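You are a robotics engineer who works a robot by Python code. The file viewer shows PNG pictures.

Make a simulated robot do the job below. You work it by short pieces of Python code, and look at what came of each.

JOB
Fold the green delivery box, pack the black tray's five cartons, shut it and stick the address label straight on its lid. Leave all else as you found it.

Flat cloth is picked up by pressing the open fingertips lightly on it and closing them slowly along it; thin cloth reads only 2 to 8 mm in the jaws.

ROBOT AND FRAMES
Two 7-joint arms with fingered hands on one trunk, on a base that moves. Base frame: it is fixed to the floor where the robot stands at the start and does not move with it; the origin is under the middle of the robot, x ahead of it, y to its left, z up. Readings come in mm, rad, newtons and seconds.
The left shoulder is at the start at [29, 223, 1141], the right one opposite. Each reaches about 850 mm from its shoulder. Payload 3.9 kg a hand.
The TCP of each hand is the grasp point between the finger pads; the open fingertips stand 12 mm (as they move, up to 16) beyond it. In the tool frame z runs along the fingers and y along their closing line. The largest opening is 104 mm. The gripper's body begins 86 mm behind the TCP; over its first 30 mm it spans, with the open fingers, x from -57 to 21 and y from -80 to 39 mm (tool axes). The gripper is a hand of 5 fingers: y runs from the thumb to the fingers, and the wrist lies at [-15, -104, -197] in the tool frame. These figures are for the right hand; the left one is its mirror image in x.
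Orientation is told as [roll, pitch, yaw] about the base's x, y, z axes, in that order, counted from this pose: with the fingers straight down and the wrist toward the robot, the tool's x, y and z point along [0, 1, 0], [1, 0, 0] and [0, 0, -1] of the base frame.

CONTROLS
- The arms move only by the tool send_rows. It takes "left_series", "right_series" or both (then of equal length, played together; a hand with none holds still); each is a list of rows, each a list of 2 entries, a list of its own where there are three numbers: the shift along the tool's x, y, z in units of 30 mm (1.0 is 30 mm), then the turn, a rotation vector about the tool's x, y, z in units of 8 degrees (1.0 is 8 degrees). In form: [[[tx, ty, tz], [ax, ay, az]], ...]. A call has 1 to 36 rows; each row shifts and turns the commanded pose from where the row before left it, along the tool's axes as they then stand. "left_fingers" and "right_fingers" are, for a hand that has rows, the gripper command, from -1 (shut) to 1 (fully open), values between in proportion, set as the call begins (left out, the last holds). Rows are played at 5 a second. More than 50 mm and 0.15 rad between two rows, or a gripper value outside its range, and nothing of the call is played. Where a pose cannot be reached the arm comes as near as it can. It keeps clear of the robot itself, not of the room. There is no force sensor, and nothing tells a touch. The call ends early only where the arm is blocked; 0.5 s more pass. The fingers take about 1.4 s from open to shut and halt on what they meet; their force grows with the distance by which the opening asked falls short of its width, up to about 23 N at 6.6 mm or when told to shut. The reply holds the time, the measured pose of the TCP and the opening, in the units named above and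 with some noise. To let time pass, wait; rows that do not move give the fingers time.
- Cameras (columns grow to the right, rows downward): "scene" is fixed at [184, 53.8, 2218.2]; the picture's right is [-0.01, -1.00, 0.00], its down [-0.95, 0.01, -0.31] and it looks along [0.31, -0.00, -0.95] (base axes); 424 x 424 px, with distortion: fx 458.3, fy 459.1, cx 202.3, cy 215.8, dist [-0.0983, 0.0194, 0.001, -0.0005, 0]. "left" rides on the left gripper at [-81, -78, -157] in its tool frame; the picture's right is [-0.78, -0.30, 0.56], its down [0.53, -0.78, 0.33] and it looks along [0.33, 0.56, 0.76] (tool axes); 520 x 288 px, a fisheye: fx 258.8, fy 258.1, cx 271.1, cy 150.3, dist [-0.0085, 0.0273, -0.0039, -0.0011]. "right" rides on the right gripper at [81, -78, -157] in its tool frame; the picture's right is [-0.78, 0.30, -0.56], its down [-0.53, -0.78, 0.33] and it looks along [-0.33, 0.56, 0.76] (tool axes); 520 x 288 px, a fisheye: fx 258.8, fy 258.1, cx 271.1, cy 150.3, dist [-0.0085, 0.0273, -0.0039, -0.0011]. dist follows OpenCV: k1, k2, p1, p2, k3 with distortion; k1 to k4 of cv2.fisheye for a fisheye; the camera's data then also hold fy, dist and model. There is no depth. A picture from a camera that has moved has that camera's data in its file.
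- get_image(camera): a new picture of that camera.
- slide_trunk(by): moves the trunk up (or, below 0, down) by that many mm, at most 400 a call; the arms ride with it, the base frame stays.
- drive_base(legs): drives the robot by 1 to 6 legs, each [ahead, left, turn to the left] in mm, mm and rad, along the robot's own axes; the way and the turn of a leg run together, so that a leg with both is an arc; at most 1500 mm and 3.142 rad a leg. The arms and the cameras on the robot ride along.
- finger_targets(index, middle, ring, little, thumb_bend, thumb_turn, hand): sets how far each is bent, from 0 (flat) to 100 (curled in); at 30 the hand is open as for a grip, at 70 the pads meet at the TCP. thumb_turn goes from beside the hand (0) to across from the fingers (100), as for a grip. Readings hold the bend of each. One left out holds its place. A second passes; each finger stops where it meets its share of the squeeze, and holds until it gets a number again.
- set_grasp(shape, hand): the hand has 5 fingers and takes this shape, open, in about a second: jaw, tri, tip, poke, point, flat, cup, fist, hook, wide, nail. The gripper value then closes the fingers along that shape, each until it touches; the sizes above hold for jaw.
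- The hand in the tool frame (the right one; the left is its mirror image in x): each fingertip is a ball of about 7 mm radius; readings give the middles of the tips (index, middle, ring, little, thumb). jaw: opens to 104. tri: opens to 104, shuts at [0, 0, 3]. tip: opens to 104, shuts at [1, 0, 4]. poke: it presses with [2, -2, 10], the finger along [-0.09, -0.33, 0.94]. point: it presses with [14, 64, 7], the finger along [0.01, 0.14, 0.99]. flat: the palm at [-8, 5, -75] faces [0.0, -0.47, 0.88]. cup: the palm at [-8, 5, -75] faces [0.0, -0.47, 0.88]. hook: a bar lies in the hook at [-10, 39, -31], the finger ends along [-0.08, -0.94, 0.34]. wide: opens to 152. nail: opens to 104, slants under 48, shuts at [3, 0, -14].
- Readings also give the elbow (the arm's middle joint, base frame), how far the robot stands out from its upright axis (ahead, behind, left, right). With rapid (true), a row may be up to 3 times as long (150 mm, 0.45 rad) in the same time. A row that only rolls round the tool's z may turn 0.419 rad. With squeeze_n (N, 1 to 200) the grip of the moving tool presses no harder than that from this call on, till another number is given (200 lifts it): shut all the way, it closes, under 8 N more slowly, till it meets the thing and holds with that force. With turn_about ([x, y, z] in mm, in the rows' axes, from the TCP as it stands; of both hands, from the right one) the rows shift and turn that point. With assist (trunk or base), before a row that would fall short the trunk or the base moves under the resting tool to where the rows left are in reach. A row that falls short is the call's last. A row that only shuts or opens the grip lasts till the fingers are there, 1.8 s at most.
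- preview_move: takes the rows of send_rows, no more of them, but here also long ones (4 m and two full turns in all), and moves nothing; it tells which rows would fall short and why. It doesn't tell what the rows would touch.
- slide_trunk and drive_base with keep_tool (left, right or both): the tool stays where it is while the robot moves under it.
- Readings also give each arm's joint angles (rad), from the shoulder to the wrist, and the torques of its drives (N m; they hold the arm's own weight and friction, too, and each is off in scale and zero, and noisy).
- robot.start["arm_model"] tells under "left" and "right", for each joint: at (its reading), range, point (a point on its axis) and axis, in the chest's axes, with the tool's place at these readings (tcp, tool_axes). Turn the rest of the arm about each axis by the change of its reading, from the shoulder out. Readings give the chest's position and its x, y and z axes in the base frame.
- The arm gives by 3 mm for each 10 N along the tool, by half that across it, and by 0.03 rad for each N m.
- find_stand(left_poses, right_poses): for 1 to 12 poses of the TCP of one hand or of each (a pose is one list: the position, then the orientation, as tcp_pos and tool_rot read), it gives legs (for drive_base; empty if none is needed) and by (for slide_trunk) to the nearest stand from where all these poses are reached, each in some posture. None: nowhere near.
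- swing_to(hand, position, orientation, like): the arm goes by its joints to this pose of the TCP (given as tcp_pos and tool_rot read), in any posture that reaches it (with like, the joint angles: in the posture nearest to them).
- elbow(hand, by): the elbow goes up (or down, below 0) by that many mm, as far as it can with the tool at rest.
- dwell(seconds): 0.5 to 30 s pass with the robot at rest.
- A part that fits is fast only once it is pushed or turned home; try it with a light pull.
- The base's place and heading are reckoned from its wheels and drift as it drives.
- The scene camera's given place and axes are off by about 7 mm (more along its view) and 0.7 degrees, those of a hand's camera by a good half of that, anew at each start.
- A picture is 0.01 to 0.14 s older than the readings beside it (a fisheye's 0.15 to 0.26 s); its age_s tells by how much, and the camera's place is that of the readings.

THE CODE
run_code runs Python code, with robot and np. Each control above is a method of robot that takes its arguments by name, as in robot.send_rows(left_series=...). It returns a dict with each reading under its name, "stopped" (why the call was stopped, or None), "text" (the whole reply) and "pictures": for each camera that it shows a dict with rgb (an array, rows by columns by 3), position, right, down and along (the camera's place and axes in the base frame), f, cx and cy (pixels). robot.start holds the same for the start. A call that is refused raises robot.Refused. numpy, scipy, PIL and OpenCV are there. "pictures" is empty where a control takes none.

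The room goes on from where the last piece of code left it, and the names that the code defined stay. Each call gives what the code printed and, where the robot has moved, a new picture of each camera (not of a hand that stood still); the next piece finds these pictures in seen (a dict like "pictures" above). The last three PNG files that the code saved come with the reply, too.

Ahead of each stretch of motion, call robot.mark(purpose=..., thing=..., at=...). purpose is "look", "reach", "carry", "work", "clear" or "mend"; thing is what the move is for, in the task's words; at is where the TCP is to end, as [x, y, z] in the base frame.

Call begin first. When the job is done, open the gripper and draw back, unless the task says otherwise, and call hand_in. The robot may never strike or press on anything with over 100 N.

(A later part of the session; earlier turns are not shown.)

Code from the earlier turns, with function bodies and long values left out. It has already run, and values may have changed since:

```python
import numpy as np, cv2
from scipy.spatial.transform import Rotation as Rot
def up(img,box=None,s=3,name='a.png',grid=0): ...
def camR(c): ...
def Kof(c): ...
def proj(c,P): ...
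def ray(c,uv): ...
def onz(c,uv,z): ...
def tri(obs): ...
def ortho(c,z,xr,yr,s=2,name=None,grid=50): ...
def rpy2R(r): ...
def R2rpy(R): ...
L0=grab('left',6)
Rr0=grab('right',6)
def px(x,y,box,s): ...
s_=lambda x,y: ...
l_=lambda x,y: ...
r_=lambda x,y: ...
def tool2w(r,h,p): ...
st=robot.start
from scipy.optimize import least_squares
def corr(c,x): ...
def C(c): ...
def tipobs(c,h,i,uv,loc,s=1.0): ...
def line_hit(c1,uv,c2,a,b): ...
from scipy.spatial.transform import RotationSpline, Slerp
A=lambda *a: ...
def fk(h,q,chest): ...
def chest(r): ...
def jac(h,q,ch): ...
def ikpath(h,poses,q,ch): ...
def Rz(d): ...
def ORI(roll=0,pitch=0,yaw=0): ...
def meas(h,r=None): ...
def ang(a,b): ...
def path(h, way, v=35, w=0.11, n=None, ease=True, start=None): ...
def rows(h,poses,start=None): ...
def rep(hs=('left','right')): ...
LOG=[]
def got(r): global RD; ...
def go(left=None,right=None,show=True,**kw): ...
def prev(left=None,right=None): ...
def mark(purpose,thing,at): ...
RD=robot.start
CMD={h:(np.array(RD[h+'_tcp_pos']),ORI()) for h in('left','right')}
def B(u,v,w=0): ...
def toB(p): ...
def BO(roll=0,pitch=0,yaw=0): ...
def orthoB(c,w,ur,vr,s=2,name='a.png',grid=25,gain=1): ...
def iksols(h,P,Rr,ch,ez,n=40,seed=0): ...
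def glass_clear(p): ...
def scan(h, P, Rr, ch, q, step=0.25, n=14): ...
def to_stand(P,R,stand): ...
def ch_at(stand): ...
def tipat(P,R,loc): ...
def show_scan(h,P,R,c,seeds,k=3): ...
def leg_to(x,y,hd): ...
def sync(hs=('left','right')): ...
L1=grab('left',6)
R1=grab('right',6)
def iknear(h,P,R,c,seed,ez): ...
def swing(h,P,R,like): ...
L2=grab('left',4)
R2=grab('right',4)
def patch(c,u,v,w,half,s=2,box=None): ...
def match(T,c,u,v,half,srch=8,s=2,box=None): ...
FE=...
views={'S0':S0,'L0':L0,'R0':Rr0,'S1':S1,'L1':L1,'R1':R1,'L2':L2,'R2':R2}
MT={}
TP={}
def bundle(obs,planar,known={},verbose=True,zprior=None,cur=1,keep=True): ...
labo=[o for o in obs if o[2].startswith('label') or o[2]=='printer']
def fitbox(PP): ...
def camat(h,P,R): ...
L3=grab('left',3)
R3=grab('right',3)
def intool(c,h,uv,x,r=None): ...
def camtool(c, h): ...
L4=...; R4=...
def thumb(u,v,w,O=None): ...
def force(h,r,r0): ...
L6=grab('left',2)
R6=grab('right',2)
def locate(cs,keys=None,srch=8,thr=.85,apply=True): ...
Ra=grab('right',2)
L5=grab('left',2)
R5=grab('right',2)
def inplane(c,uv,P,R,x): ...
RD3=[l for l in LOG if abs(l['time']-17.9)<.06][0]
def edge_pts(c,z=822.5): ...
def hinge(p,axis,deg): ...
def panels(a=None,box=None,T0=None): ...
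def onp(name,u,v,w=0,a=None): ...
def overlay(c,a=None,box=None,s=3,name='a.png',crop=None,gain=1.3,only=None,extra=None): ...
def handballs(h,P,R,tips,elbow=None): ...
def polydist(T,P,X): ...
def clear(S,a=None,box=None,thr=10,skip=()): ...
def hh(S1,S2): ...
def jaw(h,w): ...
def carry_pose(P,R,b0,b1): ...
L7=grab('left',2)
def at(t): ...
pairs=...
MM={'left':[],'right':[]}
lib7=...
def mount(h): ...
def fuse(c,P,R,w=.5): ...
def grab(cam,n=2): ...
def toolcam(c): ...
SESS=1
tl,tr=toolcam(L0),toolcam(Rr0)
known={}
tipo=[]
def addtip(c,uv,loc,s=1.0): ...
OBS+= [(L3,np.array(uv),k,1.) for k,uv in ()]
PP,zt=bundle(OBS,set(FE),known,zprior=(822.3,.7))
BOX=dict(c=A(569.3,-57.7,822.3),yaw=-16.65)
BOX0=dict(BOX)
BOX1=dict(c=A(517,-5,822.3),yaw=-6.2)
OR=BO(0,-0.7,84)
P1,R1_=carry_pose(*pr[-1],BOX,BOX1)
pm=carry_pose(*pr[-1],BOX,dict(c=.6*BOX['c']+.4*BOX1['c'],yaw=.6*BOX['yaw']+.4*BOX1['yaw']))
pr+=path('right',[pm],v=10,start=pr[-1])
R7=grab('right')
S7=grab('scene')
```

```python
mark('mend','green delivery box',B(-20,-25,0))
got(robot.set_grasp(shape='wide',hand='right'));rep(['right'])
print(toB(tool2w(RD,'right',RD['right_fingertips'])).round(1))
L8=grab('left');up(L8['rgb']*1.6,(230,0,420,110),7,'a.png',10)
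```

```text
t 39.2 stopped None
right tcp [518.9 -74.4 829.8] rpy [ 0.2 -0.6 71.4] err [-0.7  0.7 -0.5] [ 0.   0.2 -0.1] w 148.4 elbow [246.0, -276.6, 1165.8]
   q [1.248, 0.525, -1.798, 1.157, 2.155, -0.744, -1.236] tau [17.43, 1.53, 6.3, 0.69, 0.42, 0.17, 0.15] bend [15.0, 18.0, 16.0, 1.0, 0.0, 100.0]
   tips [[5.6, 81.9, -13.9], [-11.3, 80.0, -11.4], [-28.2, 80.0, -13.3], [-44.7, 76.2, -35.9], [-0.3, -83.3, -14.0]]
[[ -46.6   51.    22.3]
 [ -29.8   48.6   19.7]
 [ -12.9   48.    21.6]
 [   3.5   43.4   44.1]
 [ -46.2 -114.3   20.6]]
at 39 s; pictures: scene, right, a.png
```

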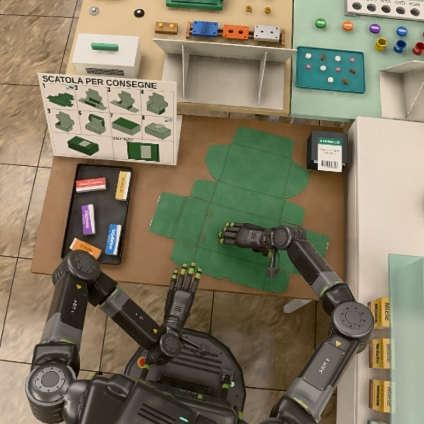

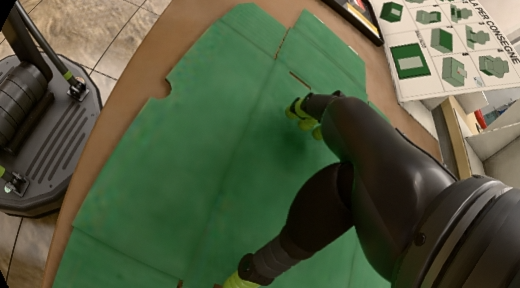

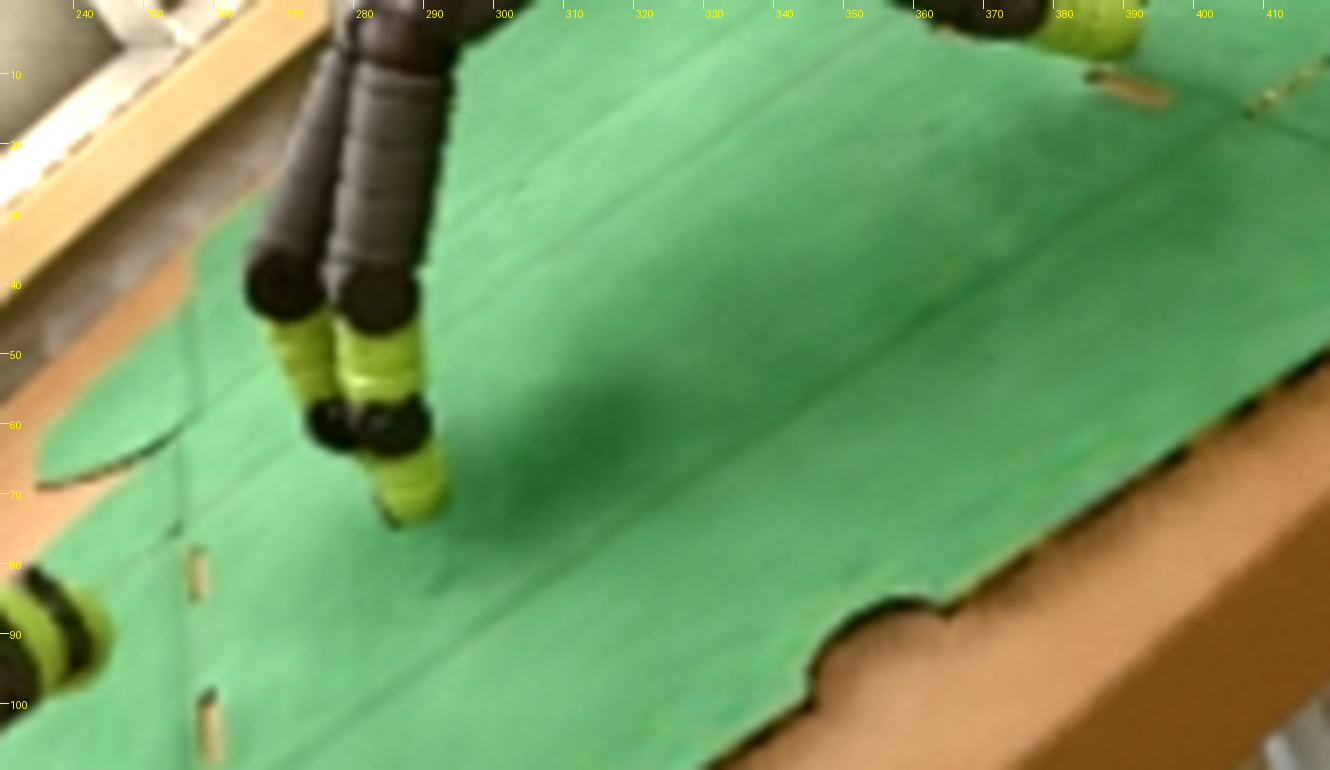

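```python
P,R=meas('right')
for nm,uv in (('PIP',(283,42)),('DIP',(286,60)),('tip',(288.5,69.5))): print(nm,inplane(L8,uv,P,R,6).round())
OR=BO(0,-0.7,88)
pr=path('right',[(B(-25,-24,1),OR),(B(-25,-24,-5),OR)],n=3)+[(B(-25,-24,-8.5),OR)]
PH=pr[-1]
pm=carry_pose(*PH,BOX,dict(c=.6*BOX['c']+.4*BOX1['c'],yaw=.6*BOX['yaw']+.4*BOX1['yaw']))
pr+=path('right',[pm],v=10,start=pr[-1])
mark('carry','green delivery box',carry_pose(*PH,BOX,BOX1)[0])
RDb=RD
go(right=pr)
R7=grab('right');S7=grab('scene')
print(tool2w(RD,'right',RD['right_fingertips'])[:,2].round(1),force('right',RD,RDb))
overlay(S7,crop=(120,120,350,320),s=5)
```

```text
PIP [  6.  63. -44.]
DIP [  6.  74. -23.]
tip [  6.  80. -10.]
t 41.3 stopped None
right tcp [519.5 -52.6 814.2] rpy [-0.1 -0.8 75.3] err [0.5 1.9 0.4] [ 0.1 -0.1 -0.2] w 151.3 elbow [254.7, -259.3, 1154.1]
   q [1.206, 0.459, -1.777, 1.091, 2.157, -0.771, -1.309] tau [15.22, 0.95, 4.98, 0.86, 0.48, -0.11, 0.22] bend [14.0, 16.0, 13.0, 0.0, 0.0, 100.0]
   tips [[5.6, 81.9, -13.9], [-10.6, 82.7, -14.5], [-27.7, 83.3, -16.4], [-46.4, 77.7, -38.1], [0.3, -83.5, -15.3]]
[829.2 829.9 831.8 853.4 828.3] [-1.3  0.8 -3.2]
at 41 s; pictures: scene, right, a.png
```

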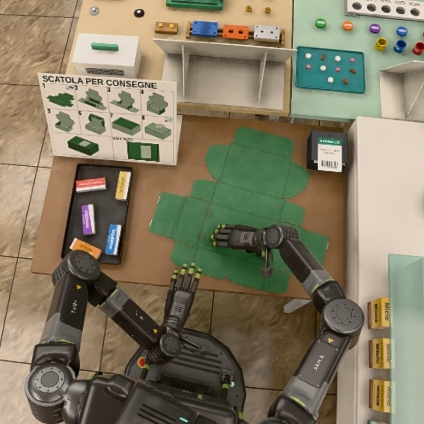

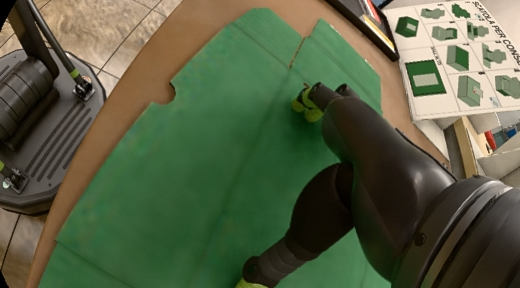

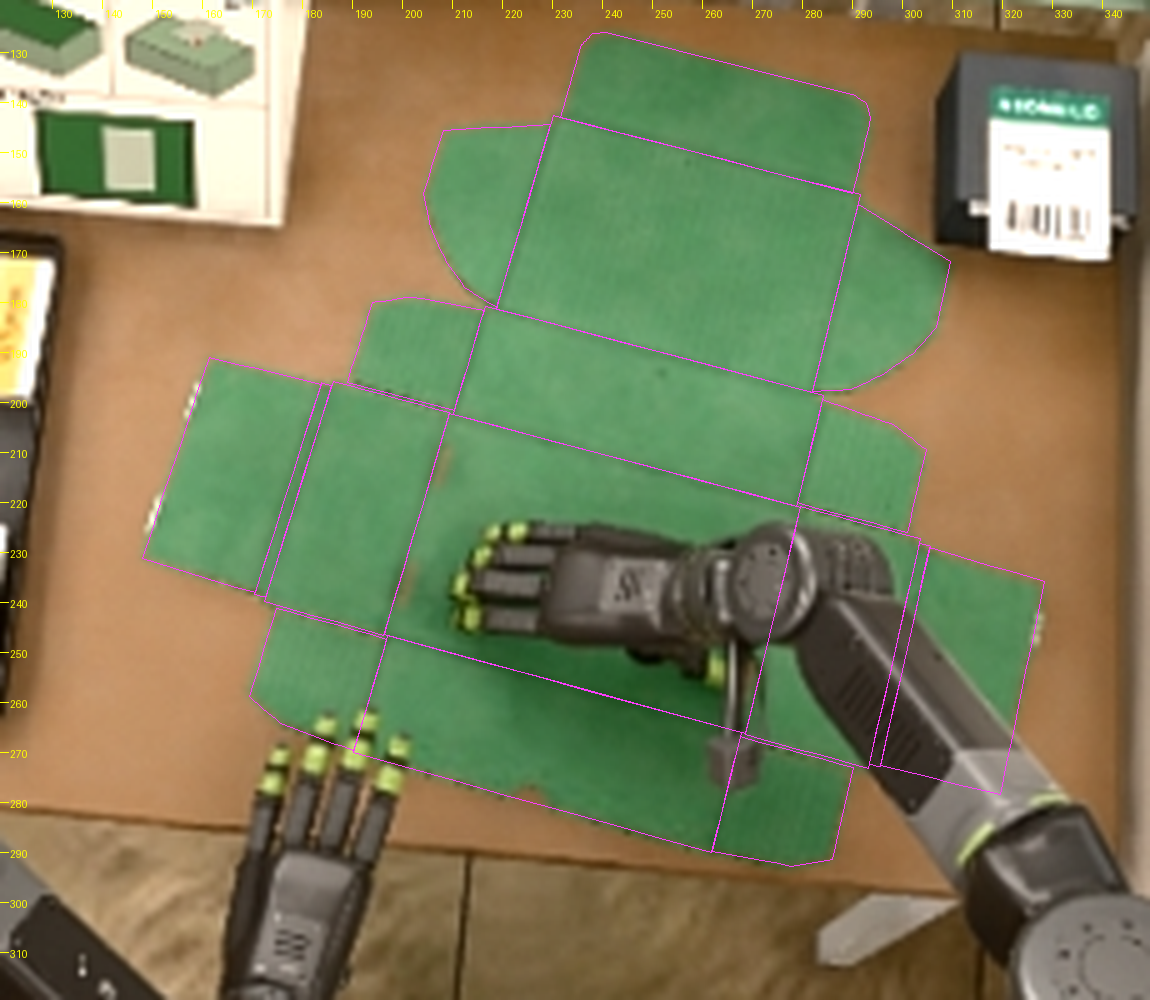

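```python
for l in LOG:
    if l['time']>17: print(l['time'],'R',force('right',l,at(17.9)),l['right_joint torques'],l['right_tcp_pos'])
J=jac('right',RD['right_joint angles'],chest(RD));print(J[:3].round(2))
```

```text
17.9 R [0. 0. 0.] [17.03, 1.57, 6.73, 0.08, 0.57, 0.15, 0.08] [538.2, -110.2, 843.1]
20.0 R [ 0.4 -0.  -0.2] [17.2, 1.7, 6.5, 0.02, 0.5, 0.24, 0.1] [538.3, -110.4, 843.3]
21.6 R [ 1.6 -0.5 -4.3] [15.56, 2.12, 5.37, -0.86, 0.1, 0.39, -0.01] [539.1, -110.1, 835.1]
23.3 R [ 1.7 -0.3 -8.2] [13.89, 2.39, 3.62, -0.67, -0.3, 0.36, 0.04] [540.9, -108.4, 835.9]
25.3 R [-0.3  0.6 -7.5] [13.45, 1.07, 3.62, -0.03, 0.06, -0.04, 0.09] [540.2, -109.8, 835.8]
27.5 R [-0.3 -0.5 -7.3] [13.17, 2.68, 3.71, 0.04, -0.03, -0.06, 0.03] [539.4, -109.4, 835.9]
29.0 R [-0.8 -0.6 -7.4] [12.84, 2.11, 3.84, -0.29, 0.0, -0.2, 0.0] [539.3, -109.5, 835.9]
30.6 R [-1.4 -0.4 -6.1] [13.38, 2.43, 3.75, 0.4, 0.11, -0.27, 0.12] [539.1, -109.5, 835.9]
32.4 R [-1.  -0.6 -7. ] [13.07, 2.86, 3.56, 0.29, 0.0, -0.19, 0.04] [539.8, -109.6, 835.9]
34.8 R [-1.4  1.5 -3.9] [14.79, 0.82, 5.11, 0.85, 0.54, -0.08, 0.15] [499.3, -62.7, 834.3]
37.5 R [-2.2  1.1 -6.2] [13.09, 1.42, 4.52, 1.44, 0.09, -0.37, 0.12] [521.0, -76.4, 833.5]
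39.2 R [-0.1  0.3  0. ] [17.43, 1.53, 6.3, 0.69, 0.42, 0.17, 0.15] [518.9, -74.4, 829.8]
41.3 R [-1.5  1.1 -3.2] [15.22, 0.95, 4.98, 0.86, 0.48, -0.11, 0.22] [519.5, -52.6, 814.2]
[[ 0.44 -0.02  0.29 -0.21 -0.03  0.22 -0.03]
 [-0.11 -0.63  0.15  0.39  0.15  0.    0.02]
 [ 0.48 -0.05  0.33  0.08  0.08  0.02  0.01]]
at 41 s; pictures: none, as the robot has not moved
```

```python
P,R=CMD['right'];PH=(P-A(0,0,6.5),R)
pm=carry_pose(*PH,BOX,dict(c=.6*BOX['c']+.4*BOX1['c'],yaw=.6*BOX['yaw']+.4*BOX1['yaw']))
pr=[(P-A(0,0,4),R),PH]+path('right',[pm],v=8,start=PH)
mark('mend','green delivery box',carry_pose(*PH,BOX,BOX1)[0])
go(right=pr)
R7=grab('right');S7=grab('scene')
print(tool2w(RD,'right',RD['right_fingertips'])[:,2].round(1),force('right',RD,RDb))
overlay(S7,crop=(120,120,350,320),s=5)
```

```text
t 43.3 stopped None
right tcp [501.8 -36.7 813.4] rpy [-0.3 -1.1 79.6] err [3.9 0.5 6.1] [ 0.4 -0.4 -0.1] w 151.4 elbow [254.0, -263.5, 1152.5]
   q [1.213, 0.468, -1.805, 1.162, 2.15, -0.757, -1.328] tau [9.21, 0.1, 1.72, 1.47, 0.14, -1.09, 0.2] bend [14.0, 15.0, 13.0, 0.0, 0.0, 100.0]
   tips [[5.5, 83.2, -13.5], [-12.7, 84.0, -13.2], [-27.7, 83.3, -16.4], [-46.4, 77.7, -38.1], [-1.2, -84.0, -16.5]]
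[828.5 828.4 831.6 853.3 828.2] [ -5.5   1.3 -12. ]
at 43 s; pictures: scene, right, a.png
```

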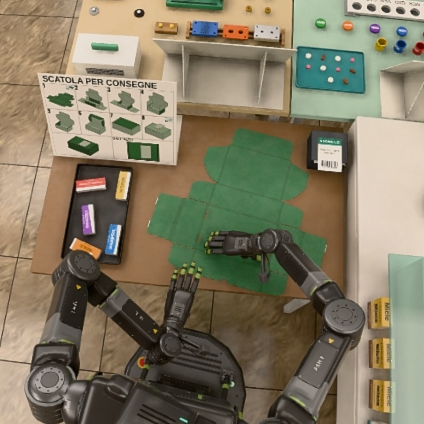

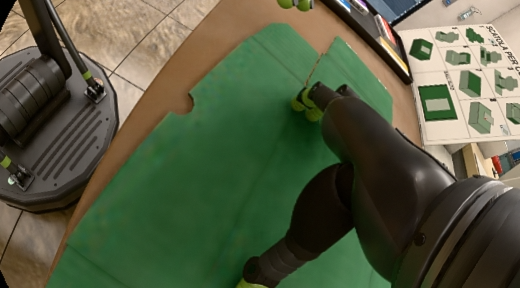

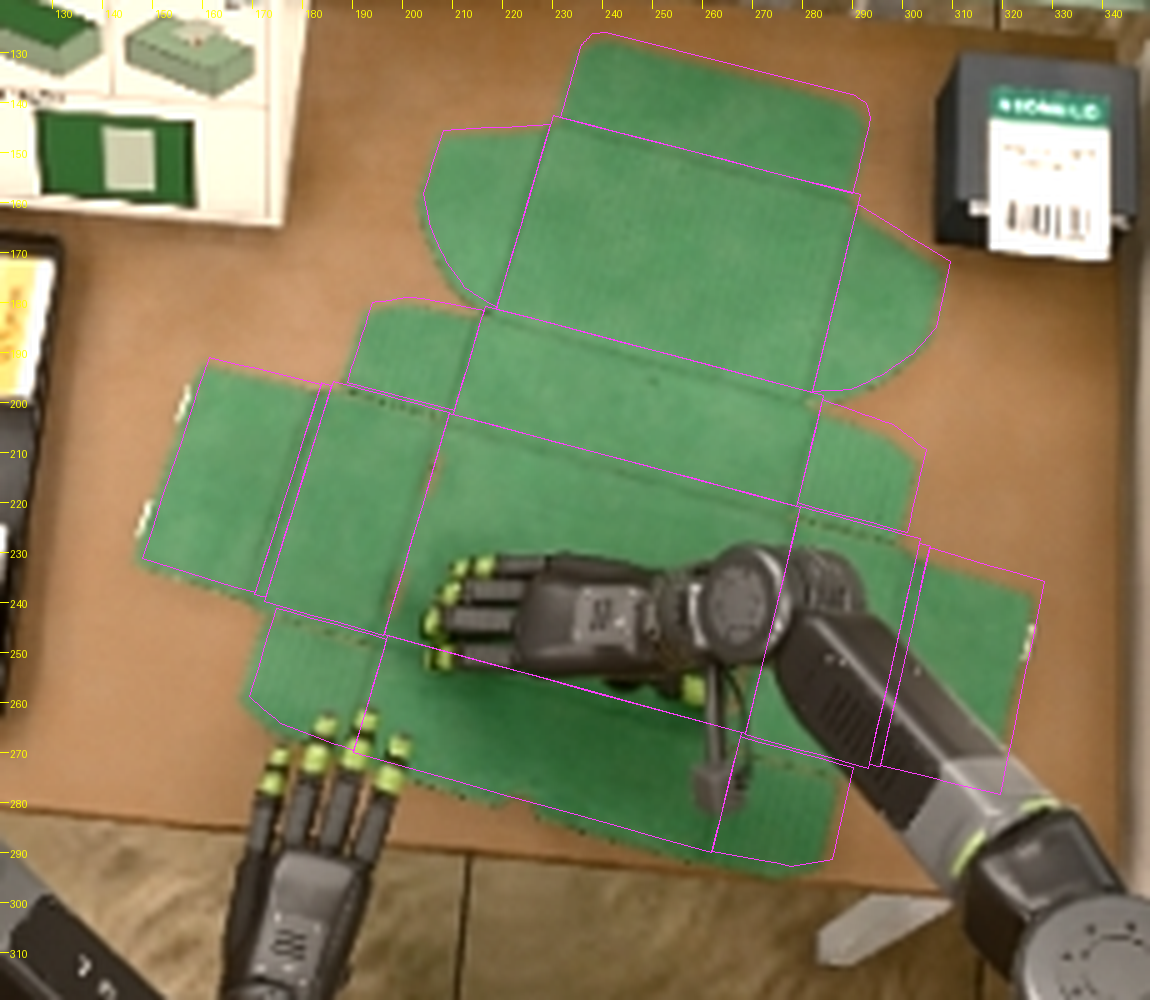

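```python
def locate(cs,keys=None,srch=8,thr=.88,apply=True,verb=False):
    X=[];Y=[]
    for c in cs:
        for k in keys or FE:
            if k=='inLF': continue
            u,v,hf=FE[k];m=match(TP[k],c,u,v,hf,srch)
            if m and m[1]>thr:
                X.append((u,v));Y.append((m[2],m[3]))
                if verb: print(c['name'],k,np.round(m[1:],1),end='; ')
    X=np.array(X,float);Y=np.array(Y)
    M=np.zeros((2*len(X),3));M[0::2,0]=1;M[1::2,1]=1;M[0::2,2]=-X[:,1];M[1::2,2]=X[:,0]
    s=least_squares(lambda s:M@s-Y.ravel(),np.zeros(3),loss='soft_l1',x_scale=[1,1,.01]).x
    print(len(X),'pts shift',s[:2].round(1),'turn',np.degrees(s[2]).round(2),'rms',np.std(M@s-Y.ravel()).round(1))
    if apply: BOX['c']=B(s[0],s[1]);BOX['yaw']+=np.degrees(s[2])
    return s
for i in range(2): locate([S7,R7],srch=12)
print(BOX);BOX0=dict(BOX);BOX1=dict(c=A(516,-5,822.3),yaw=-6.2)
LT=np.array(RD['left_fingertips']);RT=np.array(RD['right_fingertips']);RT[0]=(5.6,82.3,-13.7);RT[1]=(-11,83,-14);RT[4]=(0,-83.5,-15.3)
def Rl(deg): return Rot.from_euler('y',deg,degrees=True).as_matrix()
OLp=BO(0,16,-10);ORp=BO(0,9,-25)@Rl(-7)
def lp(u,v,w): return tipat(B(u,v,w),OLp,LT[1])
def rp(u,v,w): return tipat(B(u,v,w),ORp,RT[0])
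for h,f,T,uv in (('left',lp,LT,(80,238)),('right',rp,RT,(84,-194))):
    P,R=f(*uv,5);print(h,toB(P+T@R.T).round(1).tolist())
pl=path('left',[lp(-60,150,60),lp(70,236,30),lp(86,238,12)])
P,R=CMD['right']
pr=path('right',[(P+A(0,0,30),R),rp(80,-180,40),rp(90,-200,12)])
n=max(len(pl),len(pr));pl=path('left',[lp(-60,150,60),lp(70,236,30),lp(86,238,12)],n=n)
c4=chest(RD);ol=ikpath('left',pl,RD['left_joint angles'],c4);orr=ikpath('right',pr,RD['right_joint angles'],c4)
for i in range(0,n,2):
    SL=handballs('left',*pl[i],LT,ol[i][2]);SR=handballs('right',*pr[i],RT,orr[i][2]);print(i,hh(SL,SR),clear(SL+SR,thr=4),orr[i][2].round(),round(glass_clear(orr[i][2])))
prev(left=pl,right=pr)
```

```text
23 pts shift [-8.1  4.4] turn -0.4 rms 0.7
23 pts shift [-0.  0.] turn -0.01 rms 0.8
{'c': array([563.23099563, -50.82082218, 822.3       ]), 'yaw': np.float64(-17.071740785366515)}
left [[69.1, 216.5, 14.0], [80.0, 238.0, 5.0], [76.8, 260.9, 13.1], [64.2, 283.0, 30.4], [-37.9, 245.3, 35.0]]
right [[84.0, -194.0, 5.0], [78.0, -209.3, 7.2], [72.0, -224.5, 11.5], [63.7, -238.2, 35.9], [-66.4, -129.8, 33.2]]
0 indexT-index1:55  [ 254. -268. 1165.] 140
2 indexT-index1:49  [ 253. -272. 1172.] 139
4 indexT-index1:48  [ 252. -276. 1178.] 138
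6 indexT-index2:50  [ 250. -282. 1187.] 138
8 indexT-index2:59  [ 250. -288. 1205.] 146
10 indexT-index2:76  [ 259. -284. 1240.] 174
12 cam-cam:92  [ 261. -283. 1256.] 188
14 cam-cam:82  [ 249. -295. 1237.] 165
16 cam-cam:84  [ 248. -295. 1229.] 159
18 cam-cam:95  [ 252. -290. 1226.] 160
20 cam-cam:112  [ 256. -286. 1224.] 162
22 cam-cam:132  [ 258. -283. 1223.] 162
24 cam-cam:151  [ 257. -283. 1222.] 162
26 cam-cam:168  [ 255. -286. 1222.] 160
28 cam-cam:184  [ 252. -288. 1217.] 154
30 rows: every row is in reach
left fingertips at the last pose, as now bent (base frame): [[698.0, 134.0, 844.0], [716.0, 151.0, 835.0], [720.0, 174.0, 842.0], [714.0, 199.0, 860.0], [604.0, 192.0, 865.0]]
right fingertips at the last pose, as now bent (base frame): [[591.0, -268.0, 834.0], [580.0, -282.0, 836.0], [570.0, -294.0, 841.0], [559.0, -304.0, 865.0], [465.0, -163.0, 863.0]]
at 43 s; pictures: scene
```

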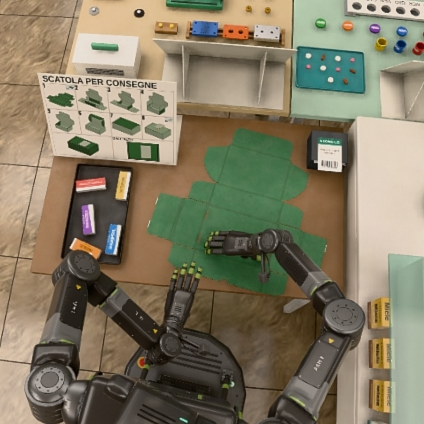

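```python
ORp=BO(0,9,-20)@Rl(-12)
P,R=CMD['right']
Rm=Slerp([0,1],Rot.from_matrix([R,ORp]))
pr=path('right',[(P+A(3,-3,22),Rm(.04).as_matrix()),(rp(60,-170,48)[0],Rm(.7).as_matrix()),rp(89,-199,13)],w=.135)
pl=path('left',[(lp(-60,150,70)[0],BO(0,0,-5)),lp(70,236,32),lp(85,238,13)],n=len(pr))
mark('reach','green delivery box',pr[-1][0])
go(left=pl,right=pr)
L8=grab('left');R8=grab('right');locate([L8,R8],apply=False,verb=True)
for h in CMD: print(toB(tool2w(RD,h,RD[h+'_fingertips'])).round(1).tolist())
overlay(L8,crop=(150,30,400,200),s=5);overlay(R8,crop=(150,30,400,200),s=5,name='b.png')
```

```text
t 48.2 stopped None
left tcp [616.5 189.9 846.7] rpy [  0.   16.  -27.2] err [ 2.  -0.3 -0.1] [-0.  -0.  -0.1] w 97.7 elbow [433.1, 446.1, 1213.6]
   q [1.424, 0.552, -1.986, 1.347, 1.257, -0.777, 0.777] tau [18.42, 0.15, 5.88, 0.81, -0.39, 0.5, 0.09] bend [0.0, 0.0, 0.0, 0.0, 50.0, 100.0]
   tips [[-11.9, 96.2, -25.0], [11.2, 105.4, -18.3], [33.2, 96.3, -24.1], [52.8, 75.9, -36.3], [-2.1, -15.7, -14.8]]
right tcp [ 520.1 -223.   835.4] rpy [-12.    9.2 -37.3] err [ 1.6  0.7 -0.7] [ 0.2  0.2 -0.2] w 151.4 elbow [253.7, -290.0, 1207.6]
   q [1.408, 0.543, -2.03, 1.347, 0.949, -1.101, 1.466] tau [16.73, 1.85, 6.18, -0.87, -0.48, -0.11, 0.09] bend [14.0, 16.0, 13.0, 0.0, 0.0, 100.0]
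   tips [[5.5, 83.2, -13.5], [-10.6, 83.0, -13.0], [-27.7, 83.3, -16.4], [-46.4, 77.7, -38.1], [0.1, -82.7, -15.0]]
left slotLF [0.9 0.1 0.9]; left earLB [ 1.  -0.6  0.7]; left earLF [ 1.  -0.7  1.2]; left cLB [ 1.  -0.9  0.2]; left cLF [ 1.  -0.9  0. ]; right slotRB [ 0.9  0.6 -0.6]; right slotRF [ 0.9  1.  -0.2]; right earRB [ 1.   0.3 -0.8]; right cRB [ 1.   0.9 -1. ]; 9 pts shift [ 0. -0.] turn 0.15 rms 0.7
[[76.0, 216.5, 21.9], [86.9, 238.0, 13.0], [83.8, 261.0, 21.0], [71.2, 283.1, 38.4], [-31.0, 245.6, 43.0]]
[[91.0, -198.6, 11.7], [85.8, -213.6, 14.5], [81.6, -229.1, 21.3], [75.4, -241.5, 46.9], [-64.0, -146.8, 40.8]]
at 48 s; pictures: scene, right, left, a.png, b.png
```

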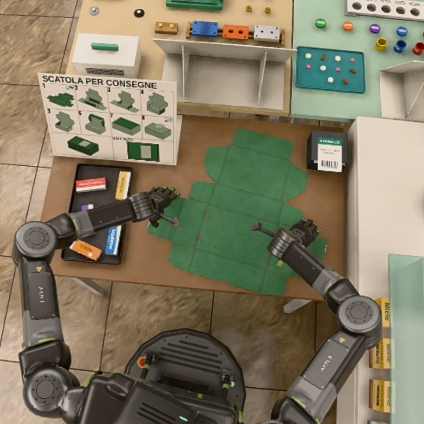

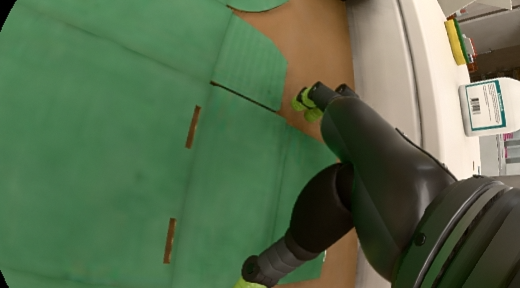

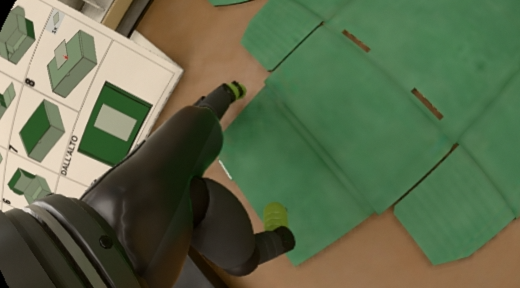

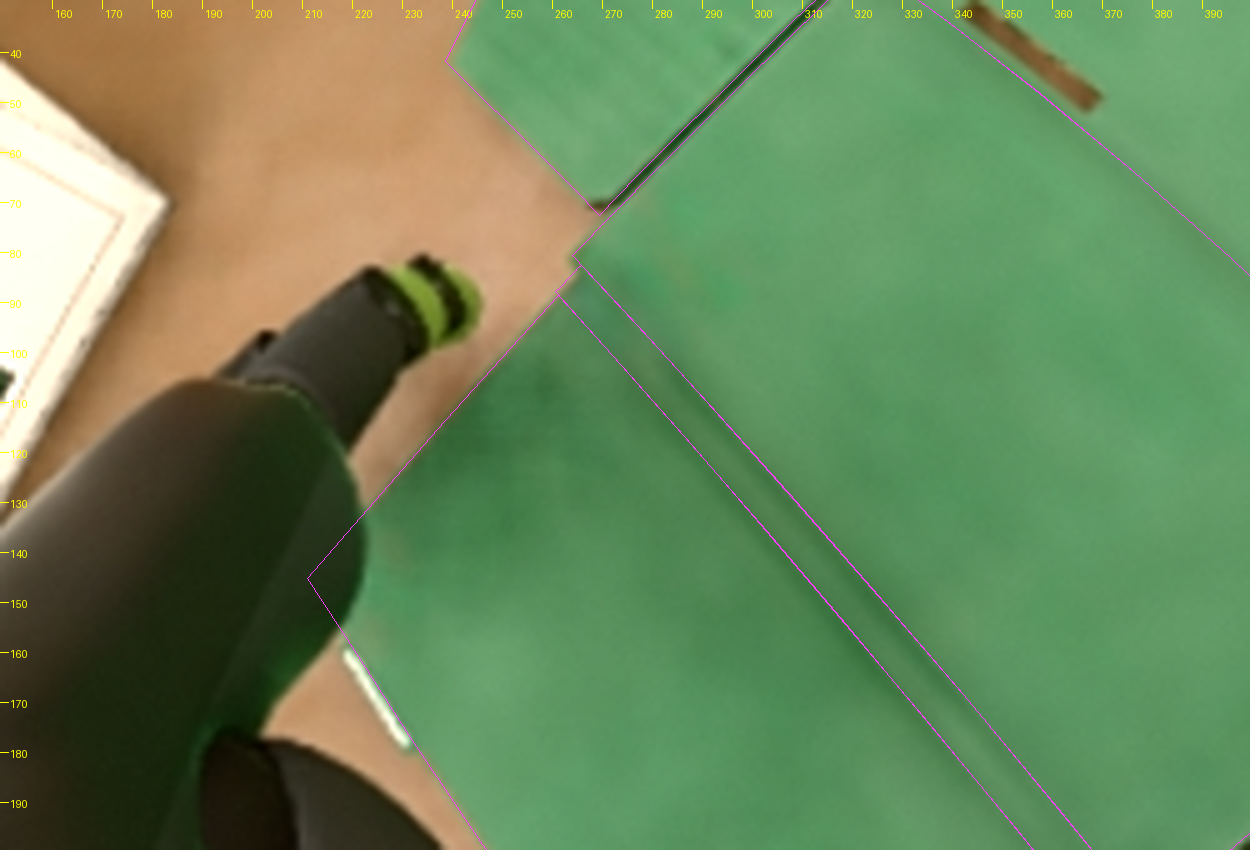

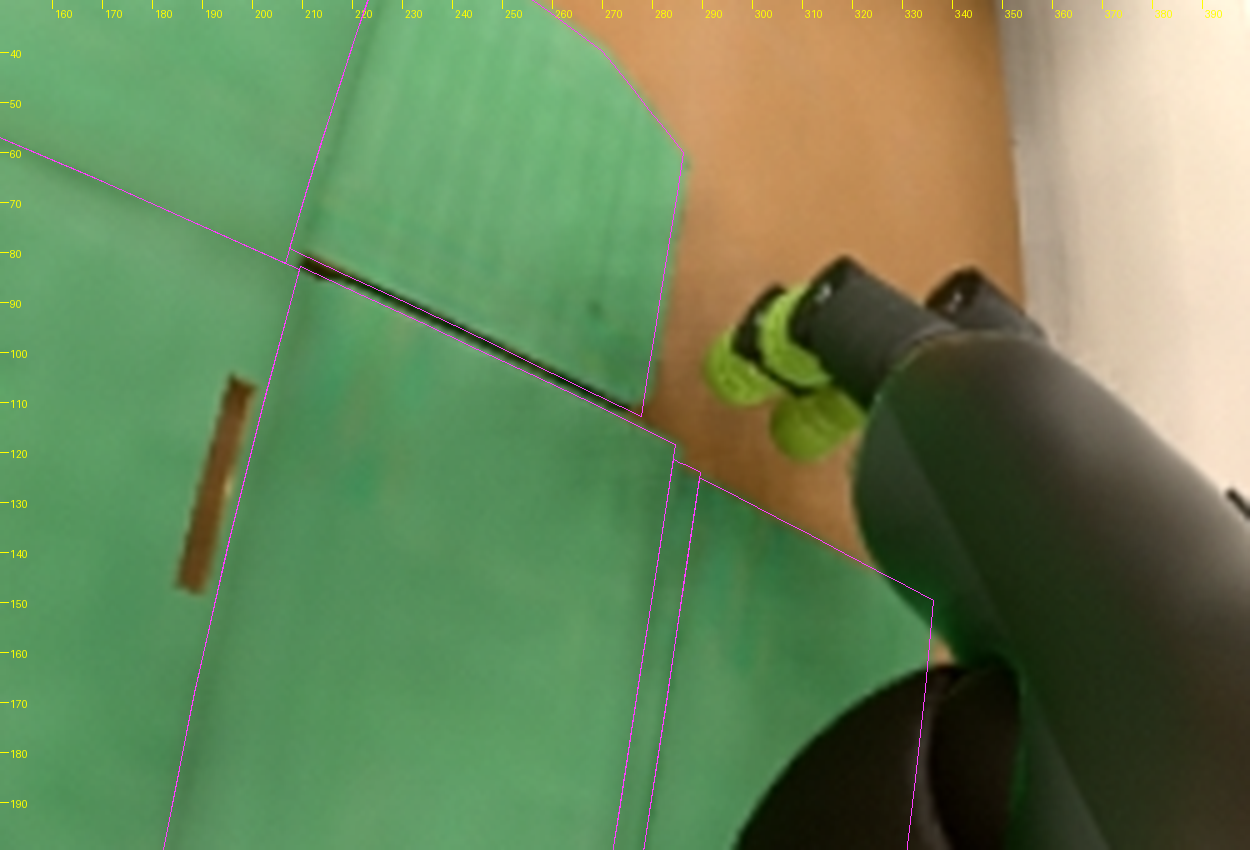

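```python
Lcard=L8
wl,wr=2.6,2.8
pl=[lp(84,238,6),lp(82,238,wl),lp(79,238,wl),lp(76.3,238,wl)]
pr=[rp(88,-198.5,6),rp(86,-196.5,wr),rp(83.5,-194,wr),rp(81,-191,wr)]
a,b=pl[-1],pr[-1];N=12
for i in range(1,N+1):
    t=i/N;t=t-0.4*np.sin(2*np.pi*t)/(2*np.pi)
    bx=dict(c=(1-t)*BOX['c']+t*BOX1['c'],yaw=(1-t)*BOX['yaw']+t*BOX1['yaw'])
    pl.append(carry_pose(*a,BOX,bx));pr.append(carry_pose(*b,BOX,bx))
mark('carry','green delivery box',pr[-1][0]);RDb=RD
go(left=pl,right=pr)
BOX=dict(BOX1)
L8=grab('left');R8=grab('right');S8=grab('scene')
for h in CMD: print(toB(tool2w(RD,h,RD[h+'_fingertips'])).round(1).tolist(),force(h,RD,RDb))
overlay(S8,crop=(120,120,350,320),s=5)
up(Lcard['rgb'],(0,10,200,220),6,'b.png')
```

```text
t 51.9 stopped None
left tcp [514.  243.1 837.3] rpy [  0.2  15.7 -16. ] err [1.7 0.8 0.9] [ 0.1 -0.3  0.2] w 97.7 elbow [405.6, 521.6, 1217.4]
   q [1.395, 0.787, -2.037, 1.82, 0.841, -0.915, 1.351] tau [11.54, 1.35, 4.69, 1.49, 0.08, -0.15, -0.04] bend [0.0, 0.0, 0.0, 0.0, 50.0, 100.0]
   tips [[-11.9, 96.2, -25.0], [10.4, 105.8, -19.3], [33.2, 96.3, -24.1], [52.8, 75.9, -36.3], [-2.1, -15.7, -14.8]]
right tcp [ 497.8 -173.4  826.3] rpy [-12.3   8.8 -26.5] err [0.2 1.  0.4] [-0.3 -0.1 -0.2] w 152.0 elbow [258.1, -282.8, 1205.6]
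   q [1.396, 0.529, -2.066, 1.497, 0.831, -1.089, 1.499] tau [15.57, 0.64, 6.06, 0.23, -0.24, -0.08, 0.09] bend [14.0, 16.0, 13.0, 0.0, 0.0, 100.0]
   tips [[6.6, 82.6, -15.3], [-10.7, 82.4, -13.5], [-27.7, 83.3, -16.4], [-46.4, 77.7, -38.1], [0.1, -82.7, -15.0]]
[[67.1, 217.7, 13.0], [78.5, 238.4, 5.0], [74.7, 262.2, 12.2], [61.9, 284.3, 29.6], [-40.1, 246.2, 33.5]] [-3.5  1.8 -7.5]
[[82.0, -189.3, 4.8], [76.1, -205.5, 6.7], [72.3, -221.2, 13.0], [66.0, -233.4, 38.7], [-73.3, -138.8, 31.1]] [-2.2  1.2  0.5]
at 52 s; pictures: scene, right, left, a.png, b.png
```

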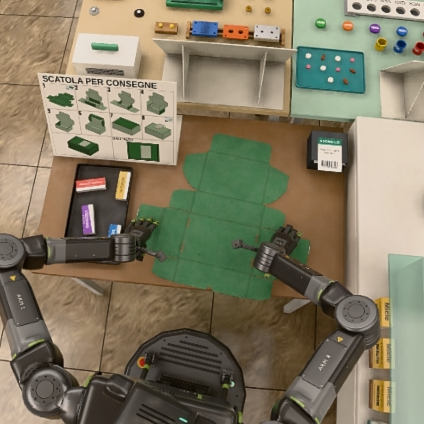

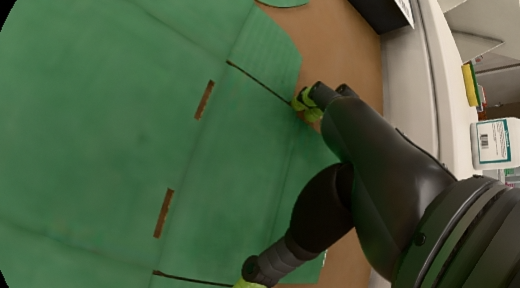

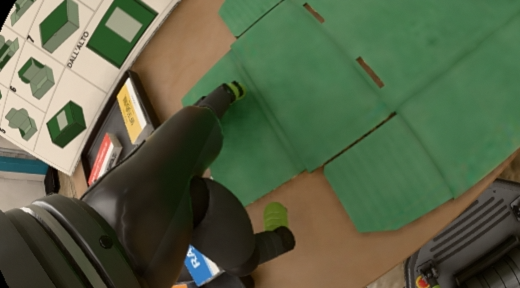

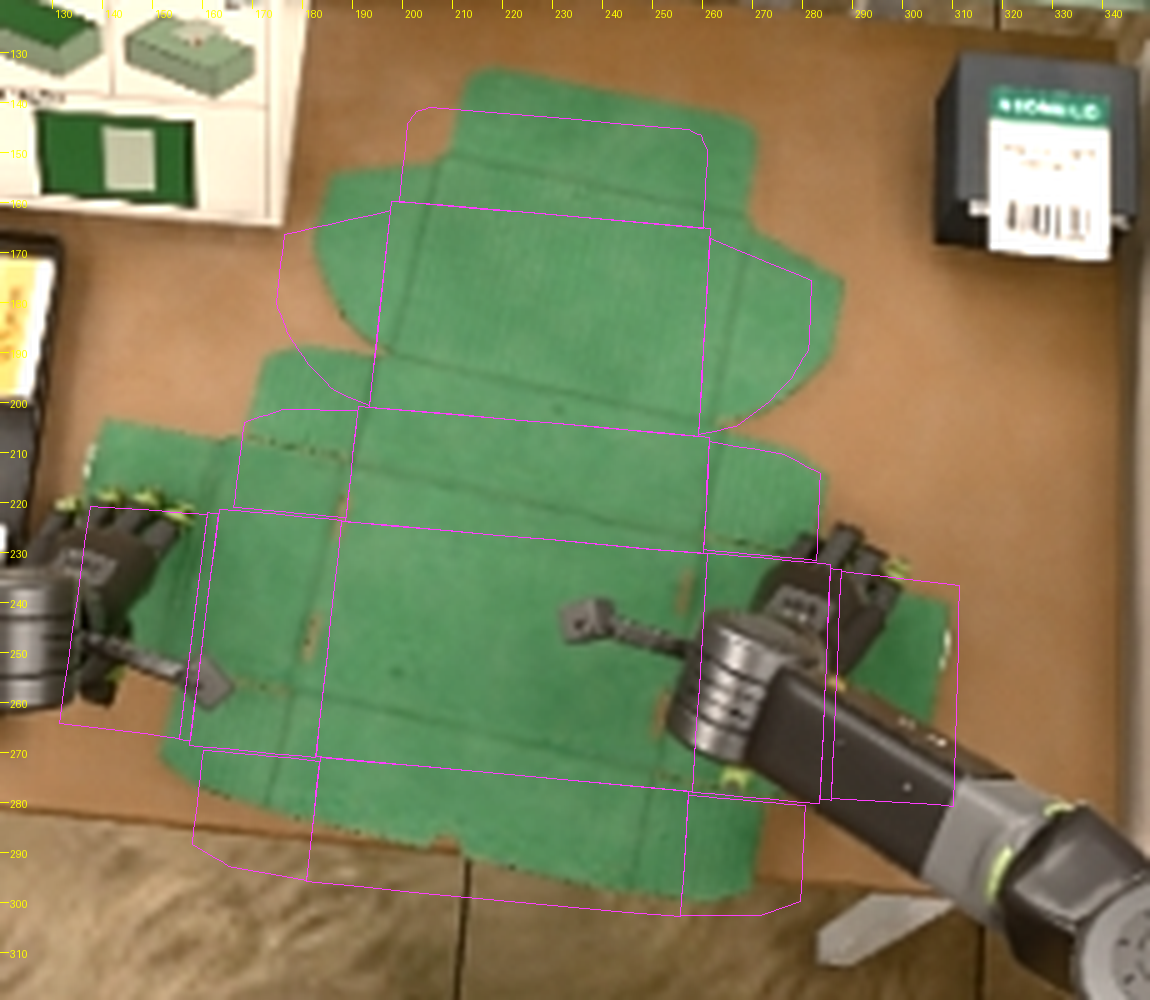

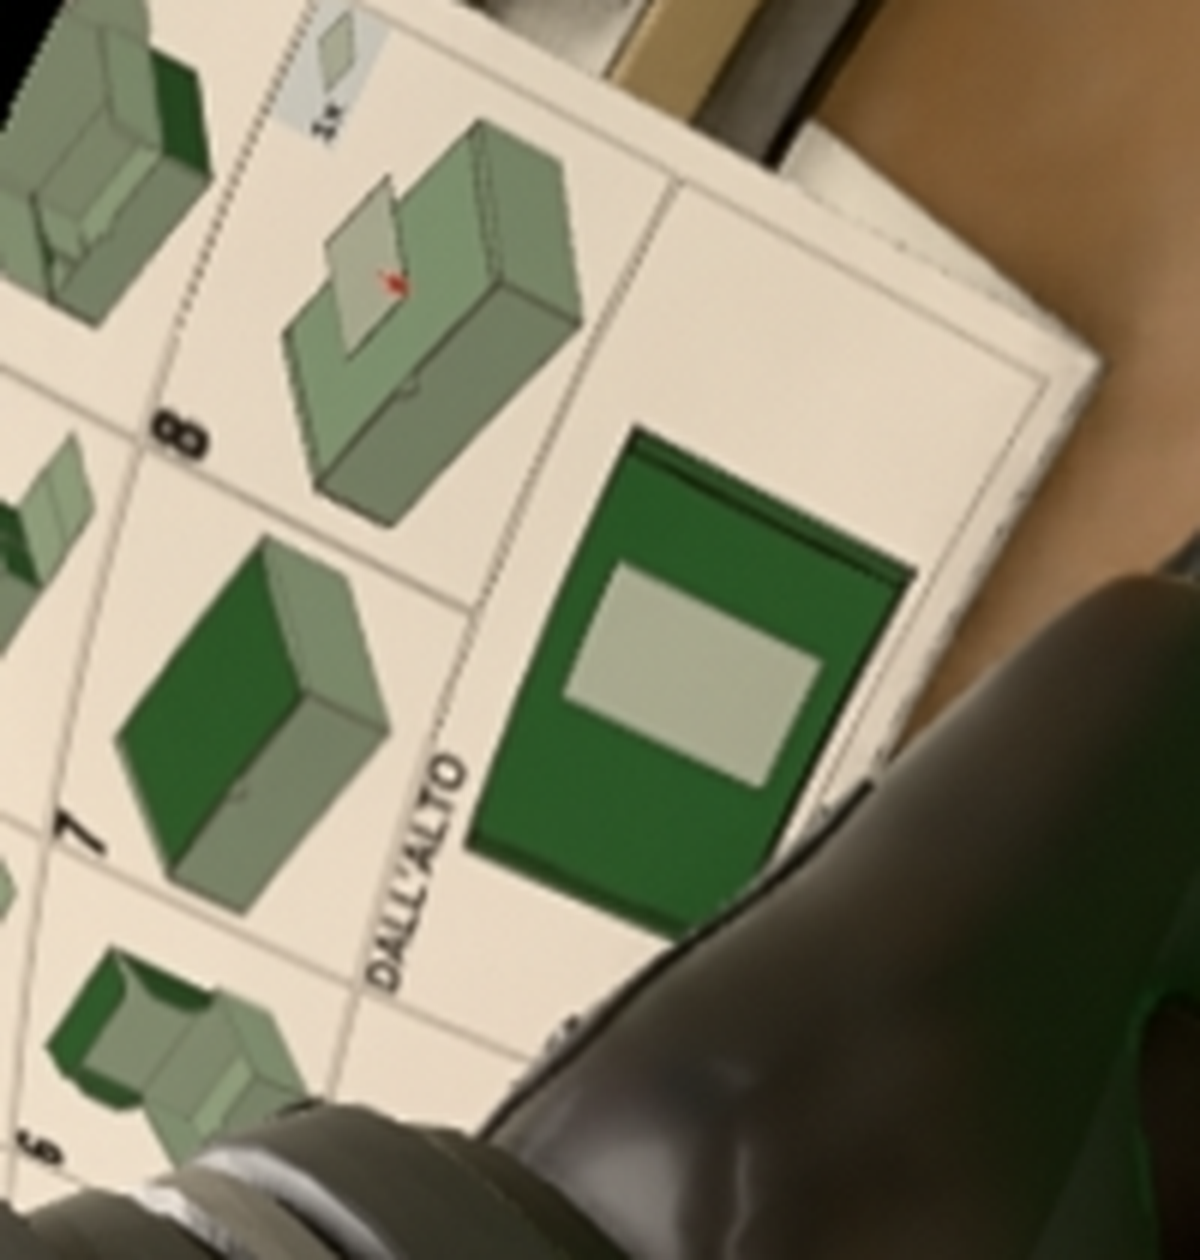

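```python
BOX=dict(c=A(543,2,822.3),yaw=-13.)
for i in range(3): locate([S8,R8,L8],srch=12)
print(BOX)
overlay(S8,crop=(120,120,350,320),s=5)
for h in CMD: print(toB(tool2w(RD,h,RD[h+'_fingertips'])).round(1).tolist())
```

```text
26 pts shift [-0.9  1.9] turn -0.6 rms 1.1
26 pts shift [0.  0.1] turn -0.01 rms 1.1
26 pts shift [-0. -0.] turn 0.0 rms 1.1
{'c': array([542.53403727,   4.11782182, 822.3       ]), 'yaw': np.float64(-13.6089627182803)}
[[14.8, 209.5, 13.0], [23.5, 231.5, 5.0], [16.6, 254.5, 12.2], [1.1, 274.8, 29.6], [-95.2, 223.9, 33.5]]
[[82.0, -192.2, 4.8], [78.3, -209.1, 6.7], [76.6, -225.1, 13.0], [71.9, -238.1, 38.7], [-78.5, -162.2, 31.1]]
at 52 s; pictures: a.png
```

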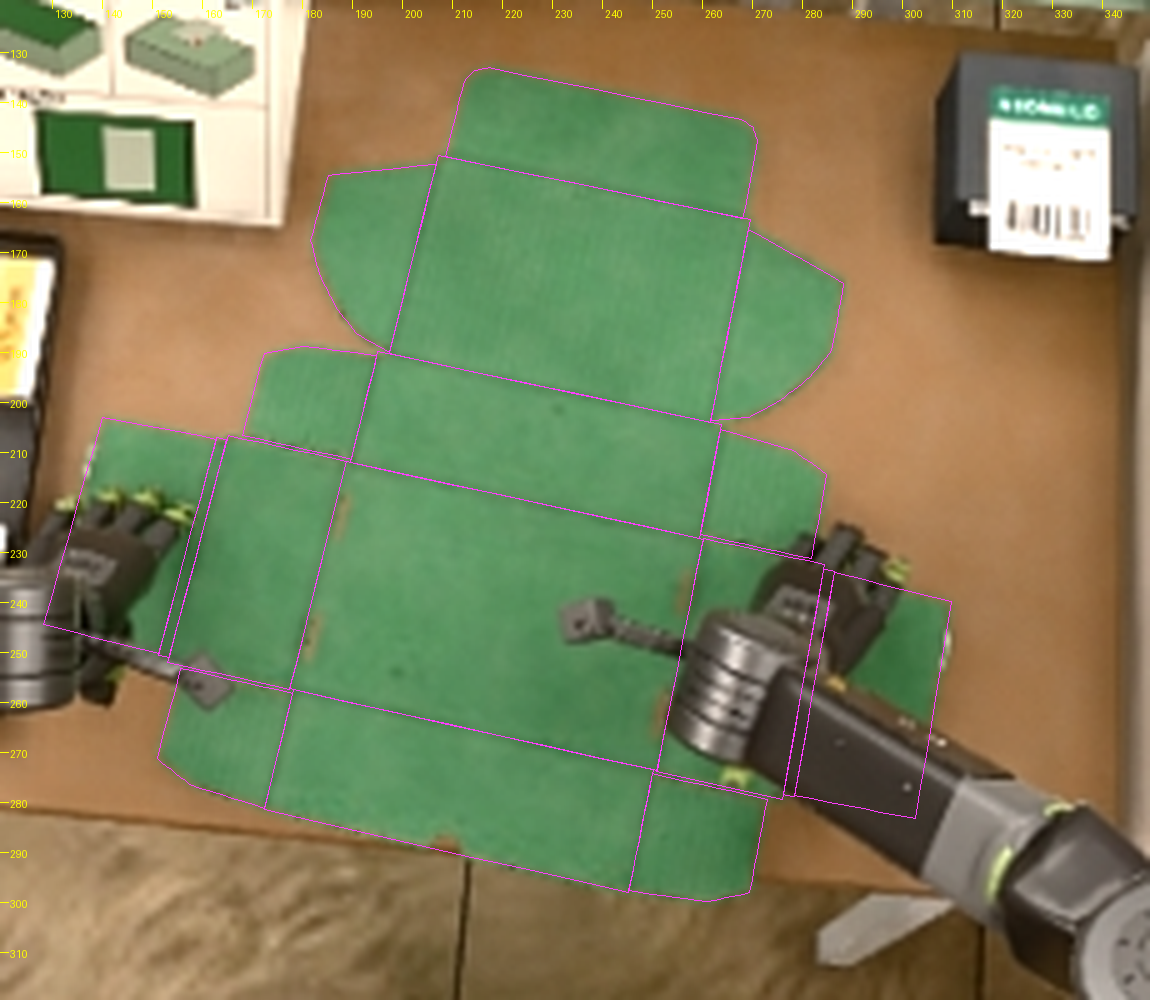

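```python
OLp=CMD['left'][1];wl=-0.5
pl=path('left',[lp(30,232,13),lp(78,238,13),lp(85,238,6)],v=25)+[lp(84,238,wl),lp(80,238,wl),lp(76,238,wl)]
pr=[(CMD['right'][0]-A(0,0,1),CMD['right'][1])]*len(pl)
a=pl[-1];N=9
for i in range(1,N+1):
    t=i/N;t=t-0.4*np.sin(2*np.pi*t)/(2*np.pi)
    bx=dict(c=(1-t)*BOX['c']+t*BOX1['c'],yaw=(1-t)*BOX['yaw']+t*BOX1['yaw'])
    pl.append((carry_pose(a[0]+OLp@LT[1],OLp,BOX,bx)[0]-OLp@LT[1],OLp))
mark('mend','green delivery box',pl[-1][0]);RDb=RD
go(left=pl,right=pr)
BOX=dict(BOX1)
L8=grab('left');R8=grab('right');S8=grab('scene')
overlay(S8,crop=(120,120,350,320),s=5)
for i in range(2): locate([S8,R8,L8],srch=12)
print(BOX)
for h in CMD: print(toB(tool2w(RD,h,RD[h+'_fingertips'])).round(1).tolist(),force(h,RD,RDb))
```

```text
t 55.7 stopped None
left tcp [511.8 241.1 834.8] rpy [ -0.1  15.6 -16.2] err [-0.2 -1.2  1.5] [-0.2 -0.4  0.1] w 97.7 elbow [406.6, 518.0, 1211.2]
   q [1.396, 0.787, -2.046, 1.824, 0.834, -0.909, 1.361] tau [13.86, 0.74, 4.16, 1.15, 0.01, -0.05, 0.03] bend [0.0, 0.0, 0.0, 0.0, 50.0, 100.0]
   tips [[-11.9, 96.2, -25.0], [10.8, 106.9, -21.0], [33.2, 96.3, -24.1], [52.8, 75.9, -36.3], [-2.1, -15.7, -14.8]]
right tcp [ 497.8 -173.1  826. ] rpy [-12.1   8.7 -26.4] err [0.2 1.3 1.1] [-0.3 -0.2 -0.1] w 152.1 elbow [253.9, -284.7, 1204.9]
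   q [1.401, 0.532, -2.065, 1.506, 0.831, -1.091, 1.499] tau [15.45, 1.98, 5.33, -0.18, -0.38, -0.28, 0.13] bend [14.0, 16.0, 13.0, 0.0, 0.0, 100.0]
   tips [[5.6, 83.5, -13.4], [-10.7, 82.4, -13.5], [-27.7, 83.3, -16.4], [-46.4, 77.7, -38.1], [0.1, -82.7, -15.0]]
26 pts shift [-0.8  3.4] turn -0.06 rms 1.4
25 pts shift [0.  0.1] turn 0.0 rms 1.4
{'c': array([515.66187347,  -1.48917383, 822.3       ]), 'yaw': np.float64(-6.2602474486724695)}
[[65.6, 211.9, 10.7], [78.6, 232.7, 4.0], [73.2, 256.4, 9.8], [60.4, 278.5, 27.0], [-41.6, 240.6, 31.0]] [ 0.9 -0.2  1.8]
[[83.0, -193.7, 2.9], [77.0, -208.5, 6.6], [73.3, -224.2, 12.8], [66.9, -236.4, 38.5], [-72.6, -142.1, 30.6]] [ 0.5 -1.4 -1.1]
at 56 s; pictures: scene, left, a.png
```

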